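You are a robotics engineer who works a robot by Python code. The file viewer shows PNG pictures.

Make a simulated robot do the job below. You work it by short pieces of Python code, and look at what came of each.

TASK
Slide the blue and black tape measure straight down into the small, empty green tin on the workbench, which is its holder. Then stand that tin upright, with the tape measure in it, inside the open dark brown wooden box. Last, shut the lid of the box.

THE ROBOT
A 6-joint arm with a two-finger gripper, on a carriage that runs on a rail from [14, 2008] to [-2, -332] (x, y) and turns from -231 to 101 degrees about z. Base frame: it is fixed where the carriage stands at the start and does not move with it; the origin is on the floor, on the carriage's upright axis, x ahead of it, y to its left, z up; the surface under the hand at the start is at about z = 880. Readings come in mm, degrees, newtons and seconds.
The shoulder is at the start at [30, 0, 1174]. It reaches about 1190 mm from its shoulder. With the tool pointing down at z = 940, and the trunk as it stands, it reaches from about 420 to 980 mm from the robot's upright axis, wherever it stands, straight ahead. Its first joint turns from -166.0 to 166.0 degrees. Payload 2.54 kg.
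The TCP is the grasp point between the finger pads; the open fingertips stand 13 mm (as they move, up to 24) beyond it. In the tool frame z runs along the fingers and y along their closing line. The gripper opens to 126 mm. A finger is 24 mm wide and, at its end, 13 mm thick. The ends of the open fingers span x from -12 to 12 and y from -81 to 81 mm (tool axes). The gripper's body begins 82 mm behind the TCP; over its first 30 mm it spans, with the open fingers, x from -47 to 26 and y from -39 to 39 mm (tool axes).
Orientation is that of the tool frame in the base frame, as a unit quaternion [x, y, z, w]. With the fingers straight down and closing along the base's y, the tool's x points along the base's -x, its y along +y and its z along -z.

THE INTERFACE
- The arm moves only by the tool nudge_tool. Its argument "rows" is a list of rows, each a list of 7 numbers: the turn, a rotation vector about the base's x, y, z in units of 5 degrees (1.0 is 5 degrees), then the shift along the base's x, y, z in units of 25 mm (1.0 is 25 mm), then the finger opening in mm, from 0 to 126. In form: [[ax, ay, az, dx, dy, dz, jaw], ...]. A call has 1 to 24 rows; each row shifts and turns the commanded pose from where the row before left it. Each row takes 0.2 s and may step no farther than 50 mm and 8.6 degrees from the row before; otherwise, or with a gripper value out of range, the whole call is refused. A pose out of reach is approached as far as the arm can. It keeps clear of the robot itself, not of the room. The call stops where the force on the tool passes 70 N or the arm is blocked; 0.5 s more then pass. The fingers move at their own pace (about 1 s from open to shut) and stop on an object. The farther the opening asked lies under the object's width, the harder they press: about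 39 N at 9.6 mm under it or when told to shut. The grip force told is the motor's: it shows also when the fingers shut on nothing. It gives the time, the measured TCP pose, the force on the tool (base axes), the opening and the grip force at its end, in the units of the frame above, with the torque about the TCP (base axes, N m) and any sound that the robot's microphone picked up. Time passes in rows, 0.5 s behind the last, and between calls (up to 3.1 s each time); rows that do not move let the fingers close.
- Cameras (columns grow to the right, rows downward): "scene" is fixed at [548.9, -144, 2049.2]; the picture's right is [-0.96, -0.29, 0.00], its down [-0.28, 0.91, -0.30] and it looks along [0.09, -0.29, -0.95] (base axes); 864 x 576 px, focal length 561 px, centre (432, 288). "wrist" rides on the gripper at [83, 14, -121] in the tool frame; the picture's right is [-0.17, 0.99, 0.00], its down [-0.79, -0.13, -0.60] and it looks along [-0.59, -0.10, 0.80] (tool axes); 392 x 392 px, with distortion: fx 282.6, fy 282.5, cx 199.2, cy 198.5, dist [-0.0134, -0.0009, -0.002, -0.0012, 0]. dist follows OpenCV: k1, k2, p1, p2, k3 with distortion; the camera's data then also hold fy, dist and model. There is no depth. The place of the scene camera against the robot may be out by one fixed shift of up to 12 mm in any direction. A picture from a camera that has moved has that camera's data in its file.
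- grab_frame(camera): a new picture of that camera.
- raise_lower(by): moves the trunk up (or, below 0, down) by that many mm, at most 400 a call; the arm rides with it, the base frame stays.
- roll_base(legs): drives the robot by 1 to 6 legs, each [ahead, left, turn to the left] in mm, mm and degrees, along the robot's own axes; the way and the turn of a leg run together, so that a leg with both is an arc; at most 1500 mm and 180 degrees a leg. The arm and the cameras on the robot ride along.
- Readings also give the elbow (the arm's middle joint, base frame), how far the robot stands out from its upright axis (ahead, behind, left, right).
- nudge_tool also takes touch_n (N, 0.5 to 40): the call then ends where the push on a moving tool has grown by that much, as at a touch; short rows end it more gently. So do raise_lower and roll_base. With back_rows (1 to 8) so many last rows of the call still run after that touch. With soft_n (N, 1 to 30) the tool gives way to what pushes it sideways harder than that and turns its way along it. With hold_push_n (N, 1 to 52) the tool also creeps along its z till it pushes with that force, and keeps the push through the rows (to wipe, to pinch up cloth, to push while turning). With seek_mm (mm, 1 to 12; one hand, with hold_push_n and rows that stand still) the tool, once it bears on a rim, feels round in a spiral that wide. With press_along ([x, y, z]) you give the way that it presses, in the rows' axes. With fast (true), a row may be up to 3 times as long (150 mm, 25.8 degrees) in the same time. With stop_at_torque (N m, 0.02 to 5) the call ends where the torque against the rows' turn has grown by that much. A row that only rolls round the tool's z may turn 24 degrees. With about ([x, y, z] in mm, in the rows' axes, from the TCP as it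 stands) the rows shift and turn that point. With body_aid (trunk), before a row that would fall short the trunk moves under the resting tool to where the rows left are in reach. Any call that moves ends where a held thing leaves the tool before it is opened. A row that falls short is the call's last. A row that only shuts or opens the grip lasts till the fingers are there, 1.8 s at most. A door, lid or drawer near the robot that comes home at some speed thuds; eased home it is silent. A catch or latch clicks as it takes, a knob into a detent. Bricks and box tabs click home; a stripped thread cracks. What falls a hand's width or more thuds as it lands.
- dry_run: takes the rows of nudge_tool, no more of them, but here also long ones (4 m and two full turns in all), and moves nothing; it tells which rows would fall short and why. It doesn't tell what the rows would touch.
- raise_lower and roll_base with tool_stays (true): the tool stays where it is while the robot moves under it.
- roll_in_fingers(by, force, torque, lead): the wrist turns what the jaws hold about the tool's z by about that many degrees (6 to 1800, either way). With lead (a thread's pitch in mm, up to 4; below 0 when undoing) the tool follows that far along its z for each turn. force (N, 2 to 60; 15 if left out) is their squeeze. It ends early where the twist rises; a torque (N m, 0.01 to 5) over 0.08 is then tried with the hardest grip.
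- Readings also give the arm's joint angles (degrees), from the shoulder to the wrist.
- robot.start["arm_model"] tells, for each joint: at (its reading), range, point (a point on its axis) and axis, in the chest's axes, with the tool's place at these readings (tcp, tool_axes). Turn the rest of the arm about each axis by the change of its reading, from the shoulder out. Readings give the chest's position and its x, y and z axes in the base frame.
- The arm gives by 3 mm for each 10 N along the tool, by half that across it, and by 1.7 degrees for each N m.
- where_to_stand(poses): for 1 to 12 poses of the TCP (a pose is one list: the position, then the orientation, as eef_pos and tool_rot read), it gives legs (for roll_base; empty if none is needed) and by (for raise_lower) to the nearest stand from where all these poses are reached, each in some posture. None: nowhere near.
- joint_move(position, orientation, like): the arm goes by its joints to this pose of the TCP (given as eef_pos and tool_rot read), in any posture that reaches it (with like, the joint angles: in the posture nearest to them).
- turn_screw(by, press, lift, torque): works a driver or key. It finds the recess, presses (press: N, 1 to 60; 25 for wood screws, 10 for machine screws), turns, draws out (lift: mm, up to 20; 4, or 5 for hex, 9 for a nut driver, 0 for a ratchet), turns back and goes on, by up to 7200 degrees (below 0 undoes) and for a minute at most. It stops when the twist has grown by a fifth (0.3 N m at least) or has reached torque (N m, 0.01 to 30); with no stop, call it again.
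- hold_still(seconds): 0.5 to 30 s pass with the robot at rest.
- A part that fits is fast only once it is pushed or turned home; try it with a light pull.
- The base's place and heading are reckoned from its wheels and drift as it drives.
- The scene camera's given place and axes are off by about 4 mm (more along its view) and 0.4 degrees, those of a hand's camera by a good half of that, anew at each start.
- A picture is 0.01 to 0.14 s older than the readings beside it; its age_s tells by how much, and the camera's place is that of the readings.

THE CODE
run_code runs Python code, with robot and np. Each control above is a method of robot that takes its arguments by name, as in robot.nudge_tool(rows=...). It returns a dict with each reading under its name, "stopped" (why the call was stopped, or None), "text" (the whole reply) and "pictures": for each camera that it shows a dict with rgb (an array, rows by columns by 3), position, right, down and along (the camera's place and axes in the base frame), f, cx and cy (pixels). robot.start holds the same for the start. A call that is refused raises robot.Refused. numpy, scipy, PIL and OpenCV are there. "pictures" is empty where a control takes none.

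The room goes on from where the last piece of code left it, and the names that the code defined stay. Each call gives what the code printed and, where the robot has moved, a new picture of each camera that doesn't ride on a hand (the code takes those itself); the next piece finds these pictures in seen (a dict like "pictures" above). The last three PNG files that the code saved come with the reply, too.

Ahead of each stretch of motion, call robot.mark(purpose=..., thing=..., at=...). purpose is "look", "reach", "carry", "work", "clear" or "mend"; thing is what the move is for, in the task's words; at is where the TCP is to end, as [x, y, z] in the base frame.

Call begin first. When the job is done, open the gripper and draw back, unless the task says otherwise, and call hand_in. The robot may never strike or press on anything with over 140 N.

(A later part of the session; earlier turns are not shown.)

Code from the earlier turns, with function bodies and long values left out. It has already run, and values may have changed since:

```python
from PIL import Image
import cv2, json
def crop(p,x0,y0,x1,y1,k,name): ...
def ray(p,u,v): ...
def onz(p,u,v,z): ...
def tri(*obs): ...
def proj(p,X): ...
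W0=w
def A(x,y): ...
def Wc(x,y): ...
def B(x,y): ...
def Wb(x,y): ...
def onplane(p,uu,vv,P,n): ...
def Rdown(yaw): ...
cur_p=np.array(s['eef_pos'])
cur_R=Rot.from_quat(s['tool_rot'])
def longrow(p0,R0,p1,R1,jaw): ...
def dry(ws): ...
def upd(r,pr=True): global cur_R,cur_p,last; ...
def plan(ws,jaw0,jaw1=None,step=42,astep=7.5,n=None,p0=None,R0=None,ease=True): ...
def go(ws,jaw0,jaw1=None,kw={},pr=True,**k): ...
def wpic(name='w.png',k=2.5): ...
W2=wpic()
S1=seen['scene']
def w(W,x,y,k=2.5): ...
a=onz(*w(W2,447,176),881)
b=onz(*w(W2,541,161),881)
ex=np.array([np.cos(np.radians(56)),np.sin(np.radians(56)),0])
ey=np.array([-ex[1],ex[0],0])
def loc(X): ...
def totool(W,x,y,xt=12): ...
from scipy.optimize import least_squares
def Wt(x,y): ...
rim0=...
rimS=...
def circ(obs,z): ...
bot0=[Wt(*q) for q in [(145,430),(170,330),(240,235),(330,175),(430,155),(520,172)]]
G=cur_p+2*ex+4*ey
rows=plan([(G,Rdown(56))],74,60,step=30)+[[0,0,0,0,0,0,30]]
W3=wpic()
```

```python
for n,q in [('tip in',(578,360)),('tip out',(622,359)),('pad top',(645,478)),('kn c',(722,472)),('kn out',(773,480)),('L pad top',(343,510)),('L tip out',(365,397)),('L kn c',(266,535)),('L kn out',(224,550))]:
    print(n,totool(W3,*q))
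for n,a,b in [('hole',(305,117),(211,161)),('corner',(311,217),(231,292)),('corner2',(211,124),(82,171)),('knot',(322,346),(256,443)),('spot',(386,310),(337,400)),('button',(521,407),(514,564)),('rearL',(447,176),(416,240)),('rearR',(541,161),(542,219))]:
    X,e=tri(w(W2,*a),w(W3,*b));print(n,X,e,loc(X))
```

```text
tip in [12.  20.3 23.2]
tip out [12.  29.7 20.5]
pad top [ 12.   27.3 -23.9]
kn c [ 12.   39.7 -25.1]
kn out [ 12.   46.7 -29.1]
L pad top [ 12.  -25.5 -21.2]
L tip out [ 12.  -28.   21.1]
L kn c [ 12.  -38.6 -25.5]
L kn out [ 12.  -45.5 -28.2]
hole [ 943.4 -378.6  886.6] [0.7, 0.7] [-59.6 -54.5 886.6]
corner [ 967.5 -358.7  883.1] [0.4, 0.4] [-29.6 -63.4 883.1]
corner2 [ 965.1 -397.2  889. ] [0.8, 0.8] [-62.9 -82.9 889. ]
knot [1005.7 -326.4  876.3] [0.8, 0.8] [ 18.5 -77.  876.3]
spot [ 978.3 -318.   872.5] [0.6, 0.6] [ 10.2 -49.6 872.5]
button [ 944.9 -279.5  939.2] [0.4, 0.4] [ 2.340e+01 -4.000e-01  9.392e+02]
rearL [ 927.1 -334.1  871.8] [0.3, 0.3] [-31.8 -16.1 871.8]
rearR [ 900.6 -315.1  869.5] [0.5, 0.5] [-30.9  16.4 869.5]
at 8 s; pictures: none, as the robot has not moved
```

```python
upd(robot.nudge_tool(rows=[[0,0,0,0,0,0,21]]))
W4=wpic()
```

```text
t: 8.7
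eef_pos: [931.4, -298.7, 937.9]
tool_rot: [-0.469, 0.883, -0.001, 0.0]
contact_force: [0.1, -0.1, -0.3]
mean force: [-0.27, 0.21, -0.13]
torque: [0.0, 0.05, -0.01]
opening: 31.3
grasp_force: 37.5
joint angles: [15.1, 76.3, 0.0, 105.1, -0.1, 90.0, -71.1]
elbow: [447.6, -167.8, 1276.7]
joints allow a turn about the tool's z of: [240.0, -100.0]
trunk travel left (down, up): [-394.0, 96.0]
robot x, y, heading: [-1.7, -49.2, 0.0]
stands out: [977.0, 238.0, 2293.0, 508.0]
chest position: [-0.1, -54.9, 1172.4]
chest axes: [[1.0, 0.0, 0.0], [0.0, 1.0, 0.0], [0.0, 0.0, 1.0]]
at 9 s; pictures: scene, w.png
```

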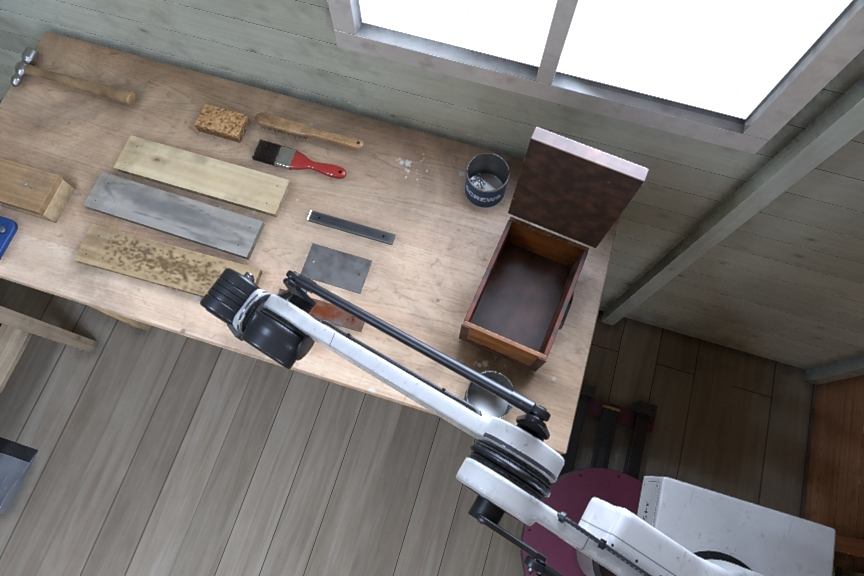

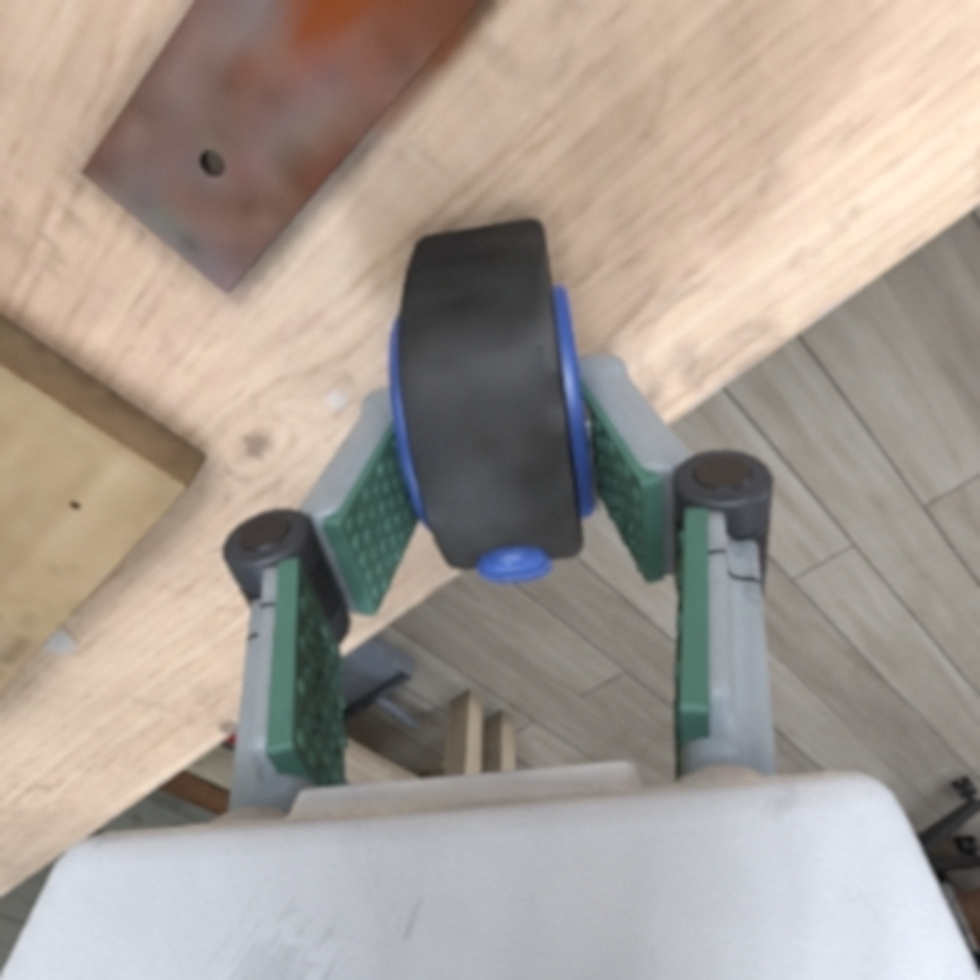

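```python
YAW=-7
robot.mark(purpose='carry',thing='blue and black tape measure',at=[475.5,-295,941])
go([([927,-298.5,985],Rdown(56)),([820,-297,1045],Rdown(42)),([560,-295,1052],Rdown(2)),([475.5,-295,1040],Rdown(YAW))],21,step=38)
W5=wpic()
```

```text
t: 12.7
eef_pos: [476.8, -295.0, 1039.4]
tool_rot: [0.057, 0.998, -0.001, 0.001]
contact_force: [-0.5, 0.5, -2.5]
torque: [0.02, 0.02, 0.0]
opening: 31.3
grasp_force: 37.2
joint angles: [28.2, 19.1, 0.0, 141.1, 0.0, 89.8, -21.7]
elbow: [160.8, -123.6, 1595.5]
joints allow a turn about the tool's z of: [190.0, -150.0]
trunk travel left (down, up): [-394.0, 96.0]
robot x, y, heading: [-1.7, -49.3, 0.0]
stands out: [527.0, 238.0, 2293.0, 508.0]
chest position: [0.1, -55.0, 1172.4]
chest axes: [[1.0, 0.0, -0.0002], [0.0, 1.0, 0.0001], [0.0002, -0.0001, 1.0]]
at 13 s; pictures: scene, w.png
```

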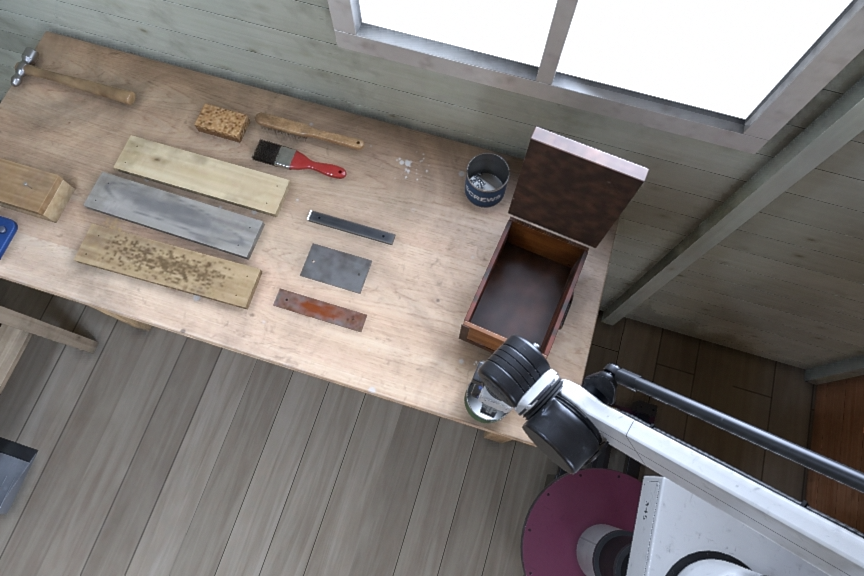

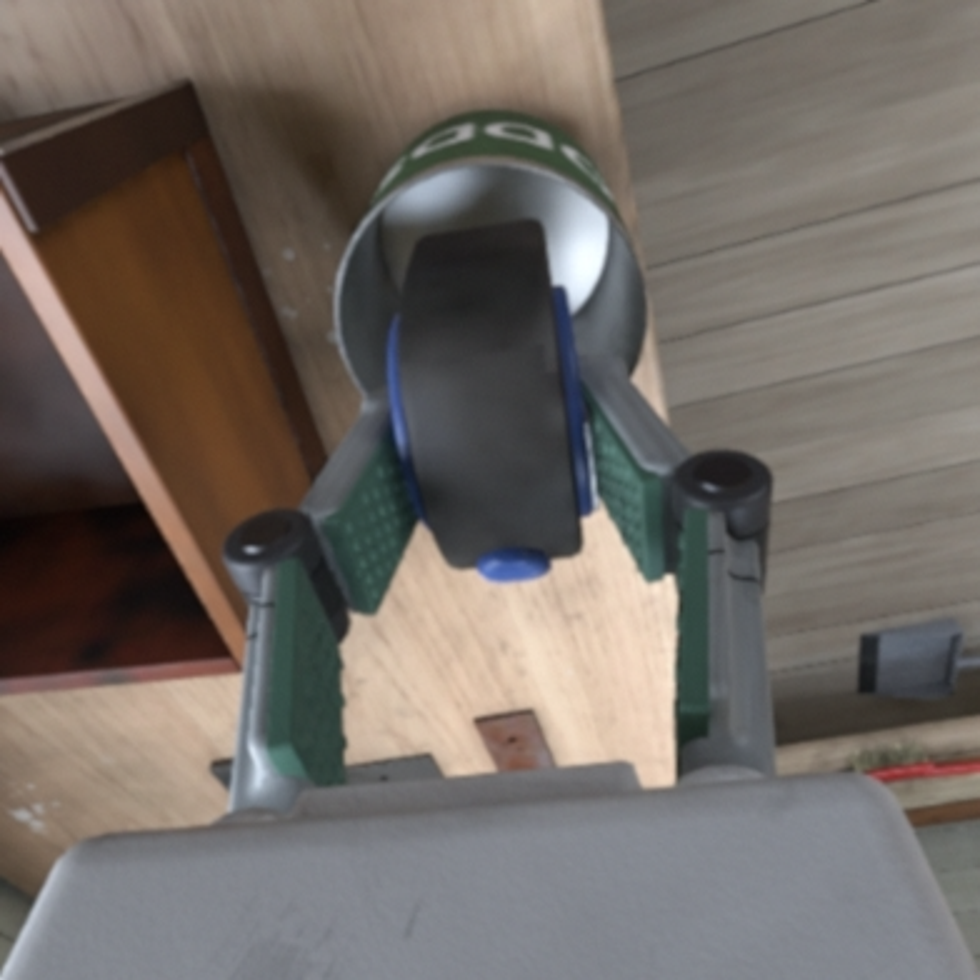

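```python
rim5=[w(W5,*q) for q in [(362,392),(343,355),(336,310),(343,265),(368,217),(410,182),(450,165),(490,160),(535,166),(580,187),(615,218),(638,262),(647,310),(641,352)]]
bot5=[w(W5,*q) for q in [(400,157),(425,132),(455,116),(490,110),(525,114),(555,128),(580,150)]]
for z in (945,950,955,960,965): print(z,circ(rim5,z),circ(rim0,z))
for z in (870,875,880): print(z,circ(bot5,z))
print(cur_R.as_matrix().round(3))
print('box far front top',tri(w(W5,243,660),Wc(436,285)))
print('rust',tri(w(W5,533,709),Wc(491,378)),tri(w(W5,475,718),Wc(463,380)))
```

```text
945 (array([ 484.4, -299.8,   50. ]), np.float64(0.3)) (array([ 480. , -291.8,   46.6]), np.float64(1.1))
950 (array([ 482.3, -299.1,   48.9]), np.float64(0.3)) (array([ 478.4, -292.8,   46.2]), np.float64(1.1))
955 (array([ 480.2, -298.5,   47.7]), np.float64(0.3)) (array([ 476.9, -293.7,   45.8]), np.float64(1.1))
960 (array([ 478.2, -297.8,   46.5]), np.float64(0.3)) (array([ 475.4, -294.7,   45.4]), np.float64(1.1))
965 (array([ 476.1, -297.2,   45.4]), np.float64(0.3)) (array([ 473.9, -295.7,   45. ]), np.float64(1.1))
870 (array([ 479.2, -298.2,   46.7]), np.float64(0.1))
875 (array([ 477.8, -297.7,   45.9]), np.float64(0.1))
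880 (array([ 476.4, -297.3,   45.1]), np.float64(0.1))
[[-0.993  0.114  0.002]
 [ 0.114  0.993 -0.002]
 [-0.002 -0.002 -1.   ]]
box far front top (array([ 556.3, -410.6,  998.2]), [0.4, 0.4])
rust (array([ 762.2, -354.6,  883.8]), [0.7, 0.7]) (array([ 759.1, -392.7,  884.7]), [0.0, 0.0])
at 13 s; pictures: none, as the robot has not moved
```

```python
robot.mark(purpose='carry',thing='blue and black tape measure',at=[475.3,-297.2,940])
p1=np.array([475.3,-297.2,1029]);R1=Rdown(YAW)
rows=plan([(p1,R1)],21)+plan([([475.3,-297.2,939],R1)],21,p0=p1,R0=R1,step=6)
print(len(rows))
upd(robot.nudge_tool(rows=rows,touch_n=3))
W6=wpic()
```

```text
17
t: 17.5
eef_pos: [475.4, -295.7, 947.3]
tool_rot: [0.062, 0.998, 0.002, 0.0]
contact_force: [-0.2, -0.4, -3.3]
torque: [0.03, 0.0, 0.02]
opening: 31.3
grasp_force: 36.7
joint angles: [28.6, 31.1, 0.0, 154.8, 0.3, 90.1, -21.6]
elbow: [231.7, -163.2, 1556.2]
joints allow a turn about the tool's z of: [190.0, -150.0]
trunk travel left (down, up): [-394.0, 96.0]
robot x, y, heading: [-1.7, -49.2, 0.0]
stands out: [526.0, 238.0, 2293.0, 508.0]
chest position: [0.2, -55.0, 1172.4]
chest axes: [[1.0, 0.0, -0.0002], [0.0, 1.0, 0.0001], [0.0002, -0.0001, 1.0]]
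stopped in row 17: the force on the tool changed by as much as was asked; the commanded pose now lies on the row's line, as far along as the tool got
at 17 s; pictures: scene, w.png
```

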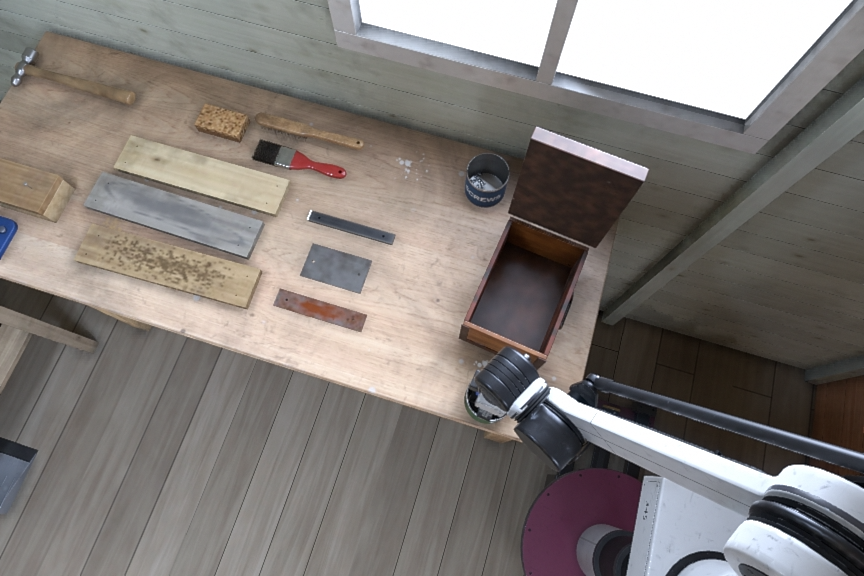

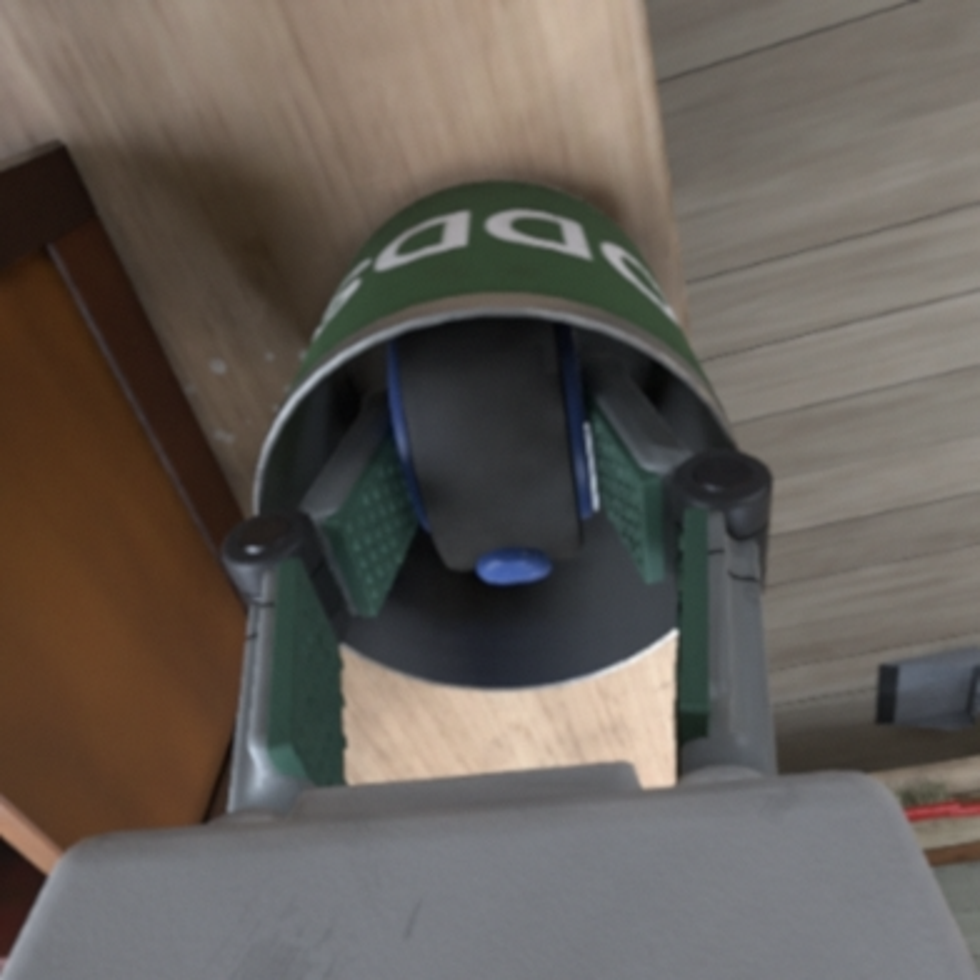

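```python
rim6=[w(W6,*q) for q in [(256,505),(262,462),(285,412),(325,367),(380,332),(440,316),(500,311),(560,316),(620,333),(675,366),(715,410),(733,445),(670,635),(620,665),(560,684),(500,689),(440,684),(390,670),(348,648)]]
for z in (955,960,962,965,968): print(z,circ(rim6,z),circ(rim5,z))
bot6=[w(W6,*q) for q in [(375,232),(410,203),(450,185),(495,178),(540,182),(580,200),(615,226)]]
for z in (875,880,885): print(z,circ(bot6,z),circ(bot5,z))
print('spot',tri(w(W5,289,254),w(W6,217,367)),'box foot',tri(w(W5,190,80),w(W6,63,142)))
```

```text
955 (array([ 487. , -300.1,   50.1]), np.float64(0.4)) (array([ 480.2, -298.5,   47.7]), np.float64(0.3))
960 (array([ 483. , -299. ,   47.9]), np.float64(0.4)) (array([ 478.2, -297.8,   46.5]), np.float64(0.3))
962 (array([ 481.4, -298.5,   47. ]), np.float64(0.4)) (array([ 477.4, -297.6,   46.1]), np.float64(0.3))
965 (array([ 478.9, -297.8,   45.7]), np.float64(0.3)) (array([ 476.1, -297.2,   45.4]), np.float64(0.3))
968 (array([ 476.5, -297.1,   44.4]), np.float64(0.3)) (array([ 474.9, -296.8,   44.7]), np.float64(0.3))
875 (array([ 480.7, -298.4,   46.5]), np.float64(0.3)) (array([ 477.8, -297.7,   45.9]), np.float64(0.1))
880 (array([ 478.5, -297.7,   45.3]), np.float64(0.3)) (array([ 476.4, -297.3,   45.1]), np.float64(0.1))
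885 (array([ 476.3, -297.1,   44.1]), np.float64(0.2)) (array([ 474.9, -296.8,   44.3]), np.float64(0.1))
spot (array([ 456.5, -371.5,  892.5]), [0.2, 0.2]) box foot (array([ 396.1, -379.9,  886.5]), [0.8, 0.8])
at 17 s; pictures: none, as the robot has not moved
```

```python
robot.mark(purpose='clear',thing='blue and black tape measure',at=[476,-296.5,996])
r=upd(robot.nudge_tool(rows=[[0,0,0,0,-0.03,-0.08,21],[0,0,0,0,0,0,31],[0,0,0,0,0,0,42]]))
W7=wpic()
```

```text
t: 18.3
eef_pos: [474.5, -297.0, 944.8]
tool_rot: [0.062, 0.998, 0.002, 0.0]
contact_force: [0.0, -1.0, -0.5]
mean force: [0.14, 0.07, -2.27]
torque: [0.01, 0.0, 0.02]
opening: 38.0
grasp_force: 0.0
joint angles: [28.7, 31.4, 0.0, 155.0, 0.3, 90.1, -21.6]
elbow: [235.8, -166.7, 1557.1]
joints allow a turn about the tool's z of: [190.0, -150.0]
trunk travel left (down, up): [-394.0, 96.0]
robot x, y, heading: [-1.7, -49.3, 0.0]
stands out: [526.0, 237.0, 2293.0, 508.0]
chest position: [-0.1, -55.0, 1172.4]
chest axes: [[1.0, -0.0001, 0.0], [0.0001, 1.0, 0.0001], [0.0, -0.0001, 1.0]]
at 18 s; pictures: scene, w.png
```

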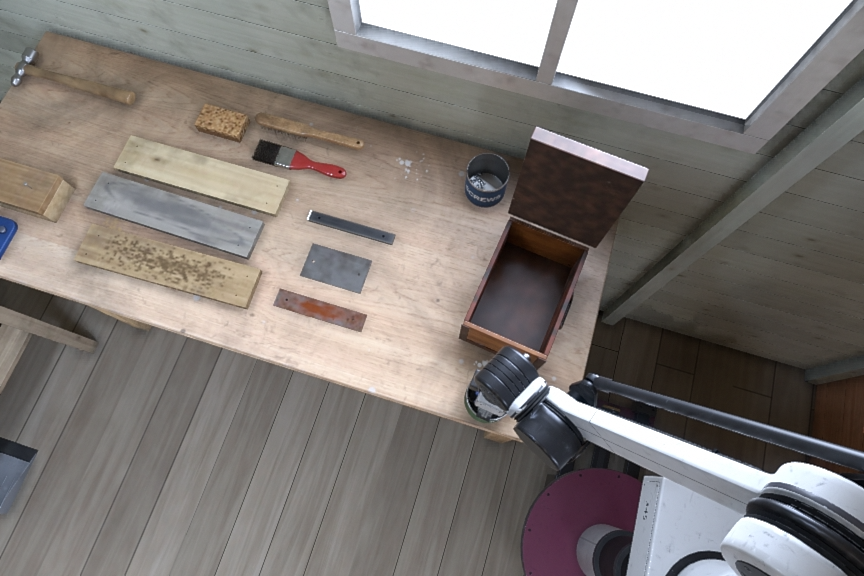

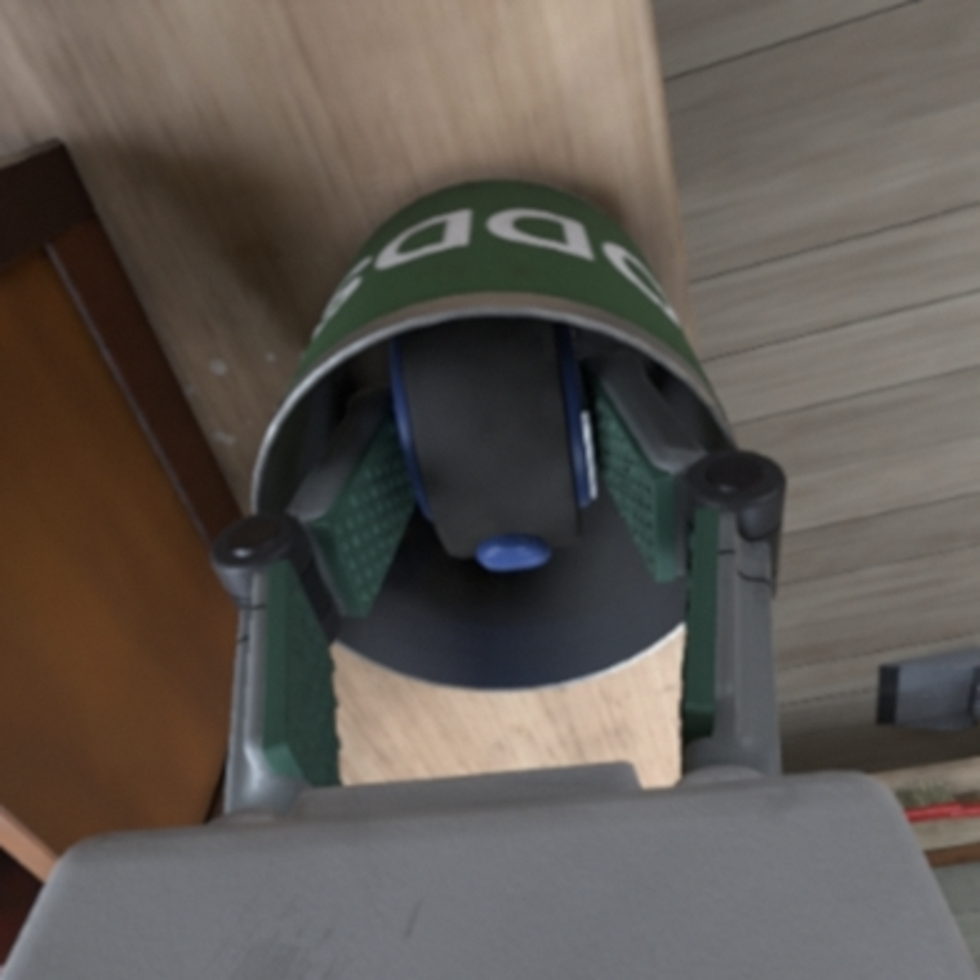

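```python
robot.mark(purpose='clear',thing='blue and black tape measure',at=[476,-297,998])
rows=plan([([476,-297.3,998],Rdown(YAW))],42,step=22)+[[0,0,0,0,0,0,114]]
upd(robot.nudge_tool(rows=rows))
W8=wpic()
```

```text
t: 24.7
eef_pos: [476.4, -297.7, 997.5]
tool_rot: [0.062, 0.998, -0.001, -0.001]
contact_force: [-0.2, 0.1, -4.6]
torque: [0.01, -0.02, 0.01]
opening: 52.0
grasp_force: 0.0
joint angles: [28.5, 24.4, 0.0, 147.3, -0.1, 90.1, -21.4]
elbow: [193.7, -145.0, 1580.8]
joints allow a turn about the tool's z of: [190.0, -150.0]
trunk travel left (down, up): [-394.0, 96.0]
robot x, y, heading: [-1.7, -49.2, 0.0]
stands out: [528.0, 238.0, 2293.0, 508.0]
chest position: [0.0, -55.0, 1172.4]
chest axes: [[1.0, 0.0, -0.0001], [0.0, 1.0, 0.0001], [0.0001, -0.0001, 1.0]]
at 25 s; pictures: scene, w.png
```

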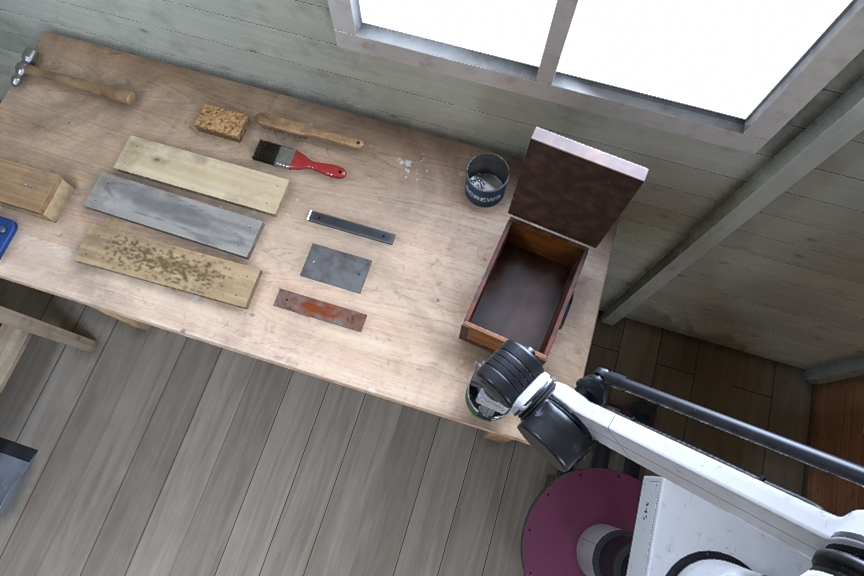

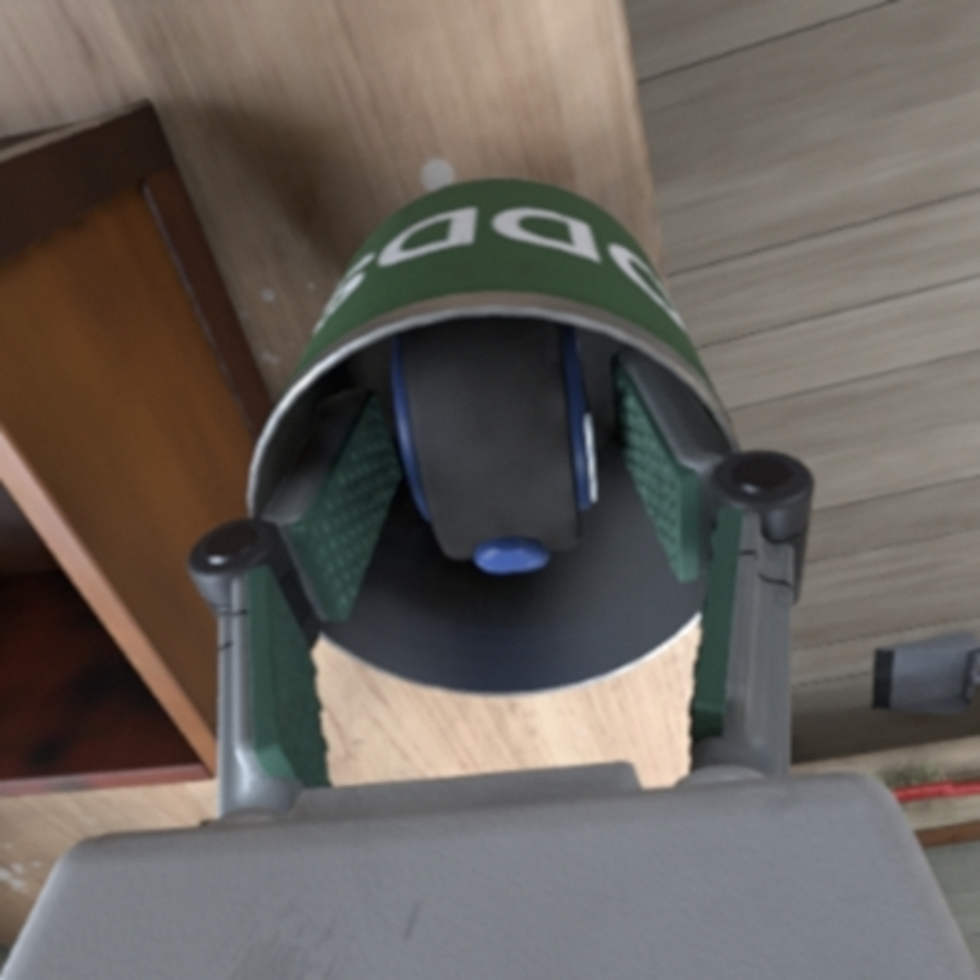

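```python
upd(robot.hold_still(seconds=1.0))
W9=wpic()
def shift(Wa,Wb_,box):
    x0,y0,x1,y1=box
    a=cv2.cvtColor(Wa['rgb'],cv2.COLOR_RGB2GRAY).astype(np.float32)[y0:y1,x0:x1];b=cv2.cvtColor(Wb_['rgb'],cv2.COLOR_RGB2GRAY).astype(np.float32)[y0:y1,x0:x1]
    M=np.eye(2,3,dtype=np.float32);_,M=cv2.findTransformECC(a,b,M,cv2.MOTION_TRANSLATION);return M[:,2]
print('label shift',shift(W7,W8,(165,78,240,130)),shift(W8,W9,(165,78,240,130)))
for n,q in [('tip in',(615,357)),('pad top',(682,476)),('kn c',(762,470)),('L tip in',(376,394)),('L pad top',(302,520)),('L kn c',(232,544))]:
    print(n,totool(W8,*q))
# box corners from the wrist pictures
def Wa(x,y): return (W0,60+x/5-.5,20+y/5-.5)
for z in (998,1003):
  print(z,[onz(*Wa(*q),z).round(0)[:2] for q in [(778,193),(778,607),(235,625),(125,222)]],[onz(*Wa(*q),z).round(0)[:2] for q in [(808,167),(808,622),(212,640),(92,203)]])
print(tri(w(W8,207,765),Wa(778,607)),tri(w(W5,232,657),Wa(778,607)),tri(w(W5,0,155),Wa(812,160)))
print('floor',tri(Wa(283,525),A(308,570)),tri(Wa(283,525),A(308,570)))
print(tri(w(W5,137,503),w(W8,70,570)))
```

```text
t: 27.8
eef_pos: [476.4, -297.4, 997.1]
tool_rot: [0.061, 0.998, 0.0, 0.002]
contact_force: [-0.1, 0.4, -4.2]
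mean force: [-0.09, 0.08, -3.29]
torque: [-0.03, -0.01, 0.0]
opening: 52.1
grasp_force: 0.0
joint angles: [28.5, 24.4, 0.0, 147.4, 0.2, 89.8, -21.5]
elbow: [190.4, -141.5, 1579.9]
trunk travel left (down, up): [-394.0, 96.0]
robot x, y, heading: [-1.7, -49.2, 0.0]
stands out: [527.0, 237.0, 2293.0, 508.0]
chest position: [0.1, -54.9, 1172.4]
chest axes: [[1.0, 0.0, -0.0001], [0.0, 1.0, 0.0], [0.0001, 0.0, 1.0]]
label shift [ 1.6893177  -0.40409014] [ 0.00167684 -0.18423936]
tip in [12.  27.7 17.9]
pad top [ 12.   32.6 -28.3]
kn c [ 12.   44.9 -29.6]
L tip in [ 12.  -25.4  17.5]
L pad top [ 12.  -32.2 -26.3]
L kn c [ 12.  -43.7 -30.6]
998 [array([ 402., -395.]), array([ 554., -415.]), array([ 525., -635.]), array([ 374., -618.])] [array([ 395., -383.]), array([ 562., -404.]), array([ 530., -647.]), array([ 366., -627.])]
1003 [array([ 401., -395.]), array([ 551., -415.]), array([ 523., -633.]), array([ 373., -616.])] [array([ 395., -384.]), array([ 560., -404.]), array([ 528., -645.]), array([ 365., -625.])]
(array([ 555.6, -414.2,  996.2]), [1.3, 1.3]) (array([ 554.4, -414.8,  996.8]), [0.2, 0.2]) (array([ 395. , -382.1,  997.1]), [1.3, 1.3])
floor (array([ 526.6, -644.4,  887.2]), [2.1, 2.1]) (array([ 526.6, -644.4,  887.2]), [2.1, 2.1])
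(array([ 499.8, -434.4,  965.9]), [3.5, 3.5])
at 28 s; pictures: scene, w.png
```

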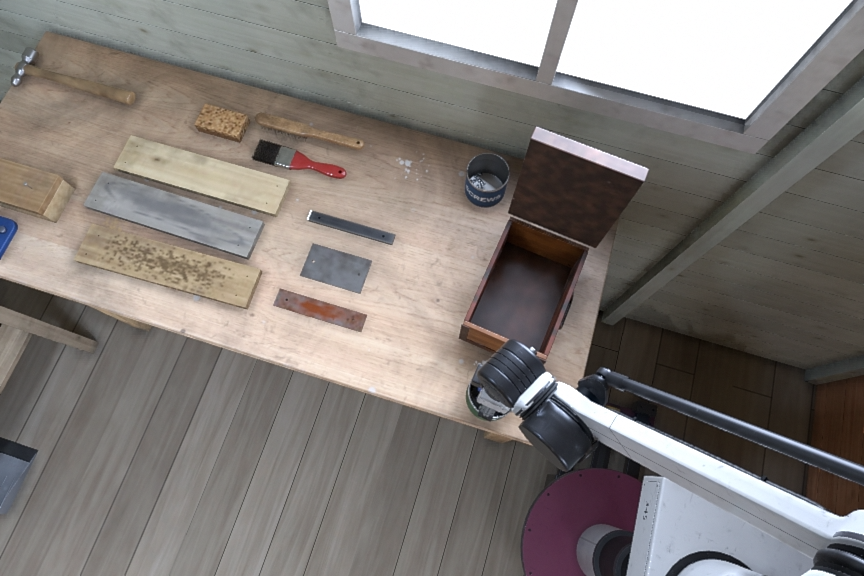

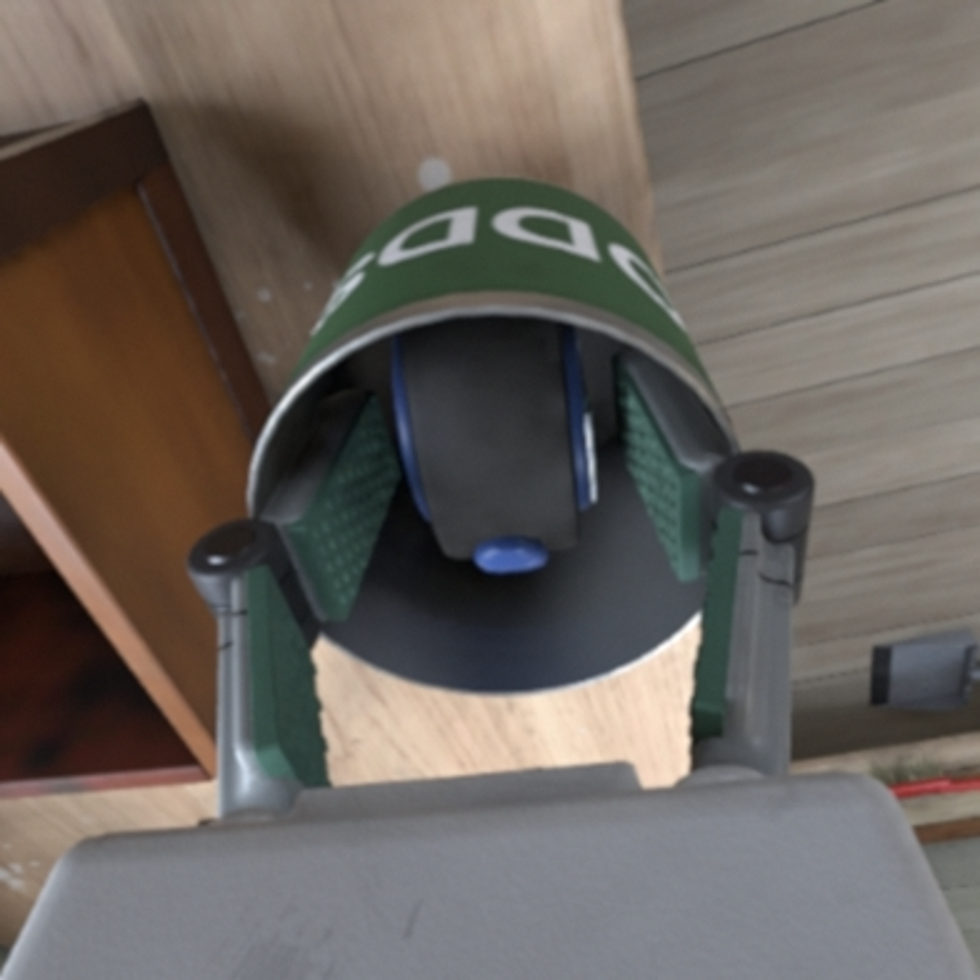

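```python
robot.mark(purpose='carry',thing='green tin with the tape measure',at=[465,-508,954])
R1=Rdown(YAW)
go([([476,-302,1062],R1),([474,-350,1090],R1),([468,-460,1090],R1),([465,-508,1070],R1)],114,step=28)
W10=wpic()
print('label shift',shift(W9,W10,(165,78,240,130)))
```

```text
t: 31.2
eef_pos: [464.9, -507.5, 1071.9]
tool_rot: [0.061, 0.998, -0.001, 0.001]
contact_force: [0.3, -0.5, -2.9]
torque: [0.02, -0.02, -0.01]
opening: 52.1
grasp_force: 0.0
joint angles: [46.2, 27.8, 0.0, 129.5, 0.1, 89.9, -39.3]
elbow: [175.0, -205.7, 1571.1]
joints allow a turn about the tool's z of: [210.0, -130.0]
trunk travel left (down, up): [-394.0, 96.0]
robot x, y, heading: [-1.7, -49.2, 0.0]
stands out: [517.0, 238.0, 2293.0, 508.0]
chest position: [0.1, -55.0, 1172.4]
chest axes: [[1.0, 0.0, -0.0001], [0.0, 1.0, 0.0001], [0.0001, -0.0001, 1.0]]
label shift [0.07763886 0.06347185]
at 31 s; pictures: scene, w.png
```

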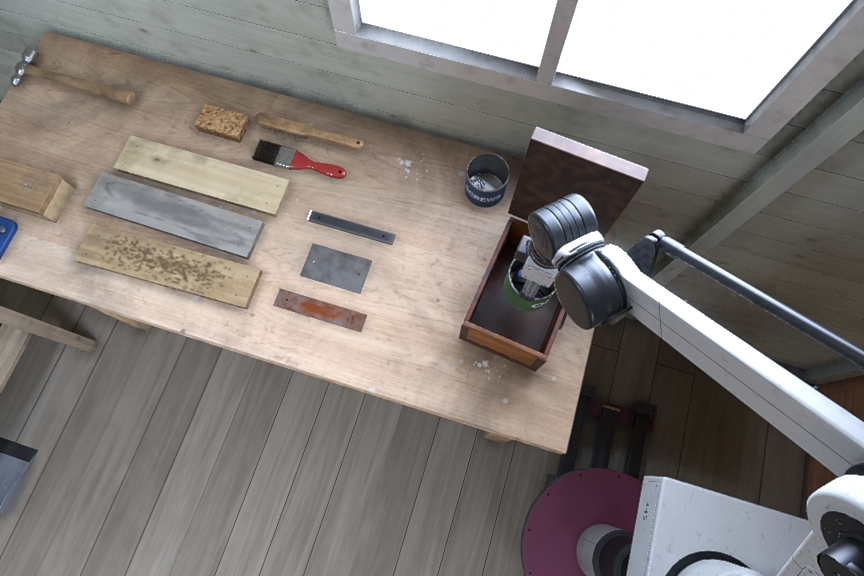

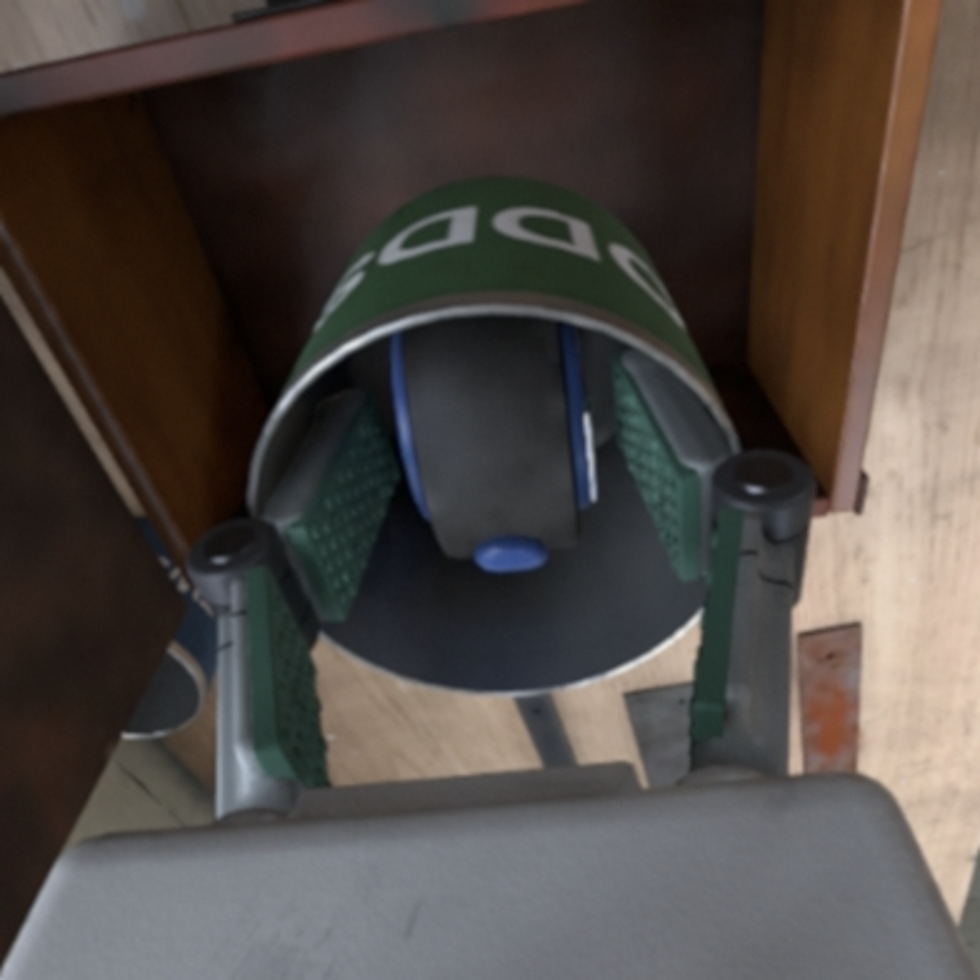

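```python
print('near wall inner',onz(*w(W10,0,118),997),onz(*w(W10,590,0),997),'front far inner',onz(*w(W10,830,495),997),'outer',onz(*w(W10,853,511),997))
robot.mark(purpose='carry',thing='green tin with the tape measure',at=[464,-508,954])
go([([464,-508,975],R1)],114,step=28,pr=False)
print(cur_p,last['contact_force'])
go([([464,-508,946],R1)],114,step=3,kw=dict(touch_n=3))
W11=wpic()
```

```text
near wall inner [ 375.53701064 -610.15614916  997.        ] [ 393.8800264 -464.4910785  997.       ] front far inner [ 555.35841663 -414.09378694  997.        ] outer [ 565.04164267 -406.31429514  997.        ]
[ 464.4 -508.7  973.7] [-0.4, -0.2, -3.6]
t: 36.1
eef_pos: [464.6, -508.2, 954.2]
tool_rot: [0.061, 0.998, 0.0, 0.001]
contact_force: [-0.3, 0.0, 0.9]
torque: [0.01, -0.01, -0.04]
opening: 53.1
grasp_force: 0.1
joint angles: [46.3, 39.0, 0.0, 143.5, 0.0, 90.0, -39.3]
elbow: [227.0, -257.4, 1518.1]
joints allow a turn about the tool's z of: [210.0, -130.0]
trunk travel left (down, up): [-394.0, 96.0]
robot x, y, heading: [-1.7, -49.2, 0.0]
stands out: [517.0, 238.0, 2293.0, 508.0]
chest position: [0.0, -54.9, 1172.4]
chest axes: [[1.0, 0.0, 0.0], [0.0, 1.0, 0.0], [0.0, 0.0, 1.0]]
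stopped in row 10: the force on the tool changed by as much as was asked; the commanded pose now lies on the row's line, as far along as the tool got
at 36 s; pictures: scene, w.png
```

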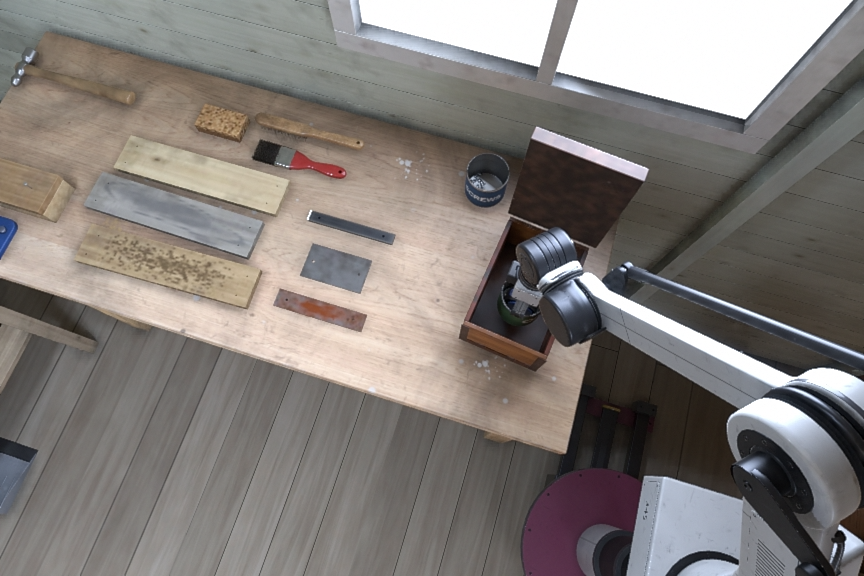

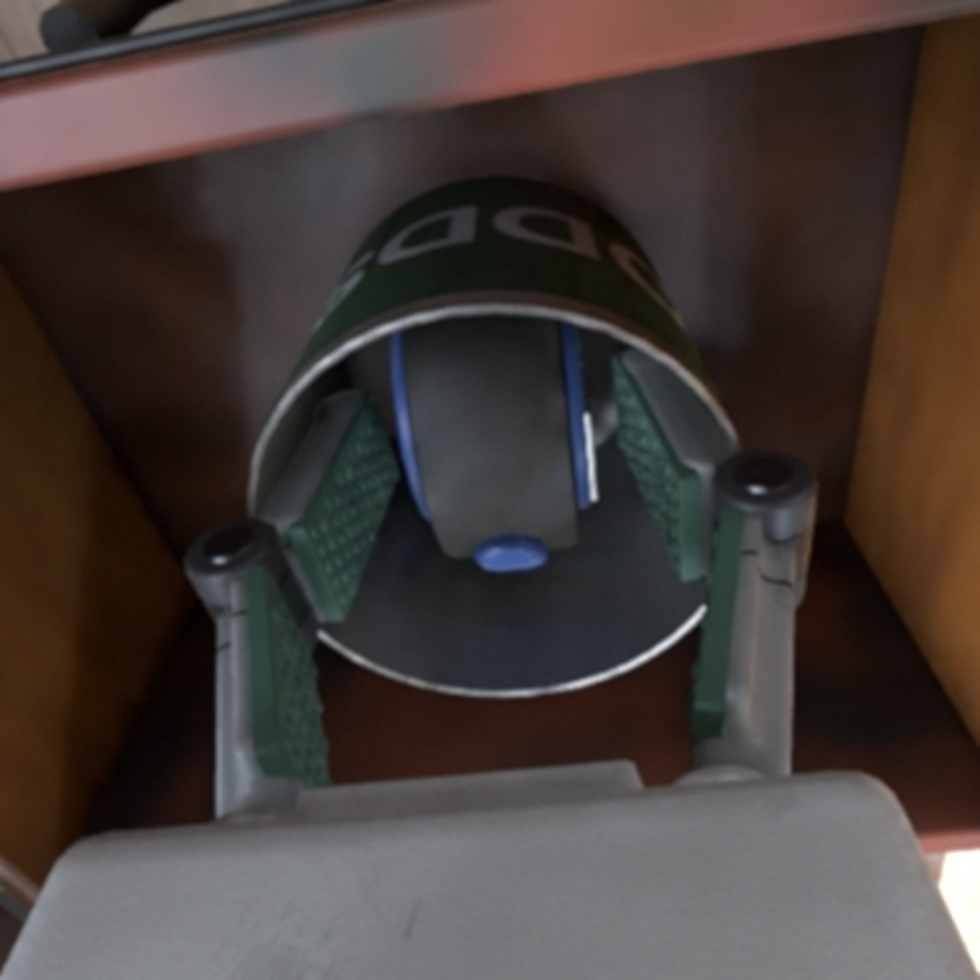

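```python
robot.mark(purpose='clear',thing='green tin with the tape measure',at=[464.6,-508,1030])
upd(robot.nudge_tool(rows=[[0,0,0,0,0,0,44],[0,0,0,0,0,0.12,36],[0,0,0,0,0,0.16,36],[0,0,0,0,0,0.3,36],[0,0,0,0,0,0.3,36]]))
W12=wpic()
```

```text
t: 42.6
eef_pos: [462.3, -507.9, 975.9]
tool_rot: [0.061, 0.998, 0.0, 0.001]
contact_force: [0.0, -0.3, -0.2]
torque: [-0.02, 0.0, 0.01]
opening: 34.1
grasp_force: 0.1
joint angles: [46.3, 36.6, 0.0, 140.9, 0.0, 90.0, -39.4]
elbow: [213.2, -248.0, 1531.2]
joints allow a turn about the tool's z of: [210.0, -130.0]
trunk travel left (down, up): [-394.0, 96.0]
robot x, y, heading: [-1.7, -49.2, 0.0]
stands out: [516.0, 238.0, 2293.0, 508.0]
chest position: [0.0, -55.0, 1172.4]
chest axes: [[1.0, 0.0, 0.0], [0.0, 1.0, 0.0], [0.0, 0.0, 1.0]]
at 43 s; pictures: scene, w.png
```

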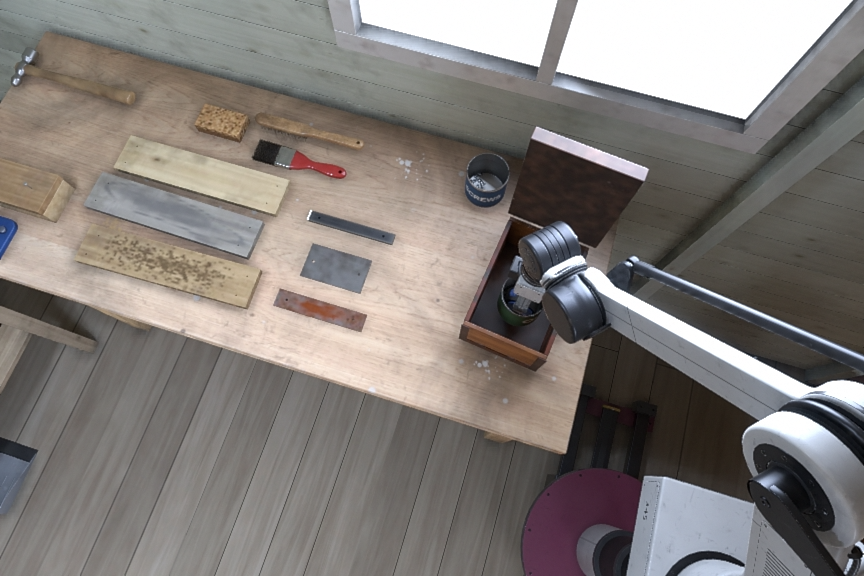

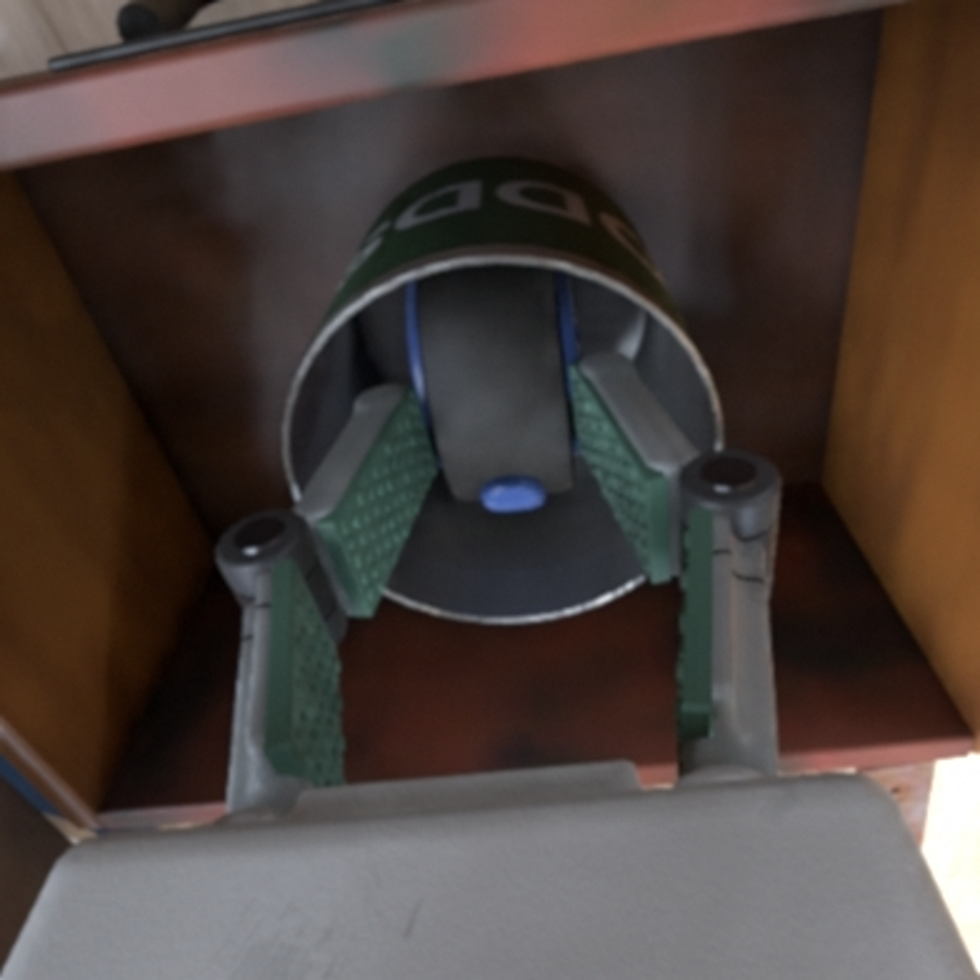

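```python
def cropg(p,x0,y0,x1,y1,k,name,g=0.55):
    a=(255*(p['rgb']/255.)**g).astype(np.uint8)
    Image.fromarray(a).crop((x0,y0,x1,y1)).resize((int((x1-x0)*k),int((y1-y0)*k)),Image.BICUBIC).save(name)
cropg(W0,0,30,140,270,5,'a.png')
cropg(S1,490,110,670,270,6,'b.png')
cropg(S1,445,300,565,380,9,'c.png')
```

```text
at 43 s; pictures: a.png, b.png, c.png
```

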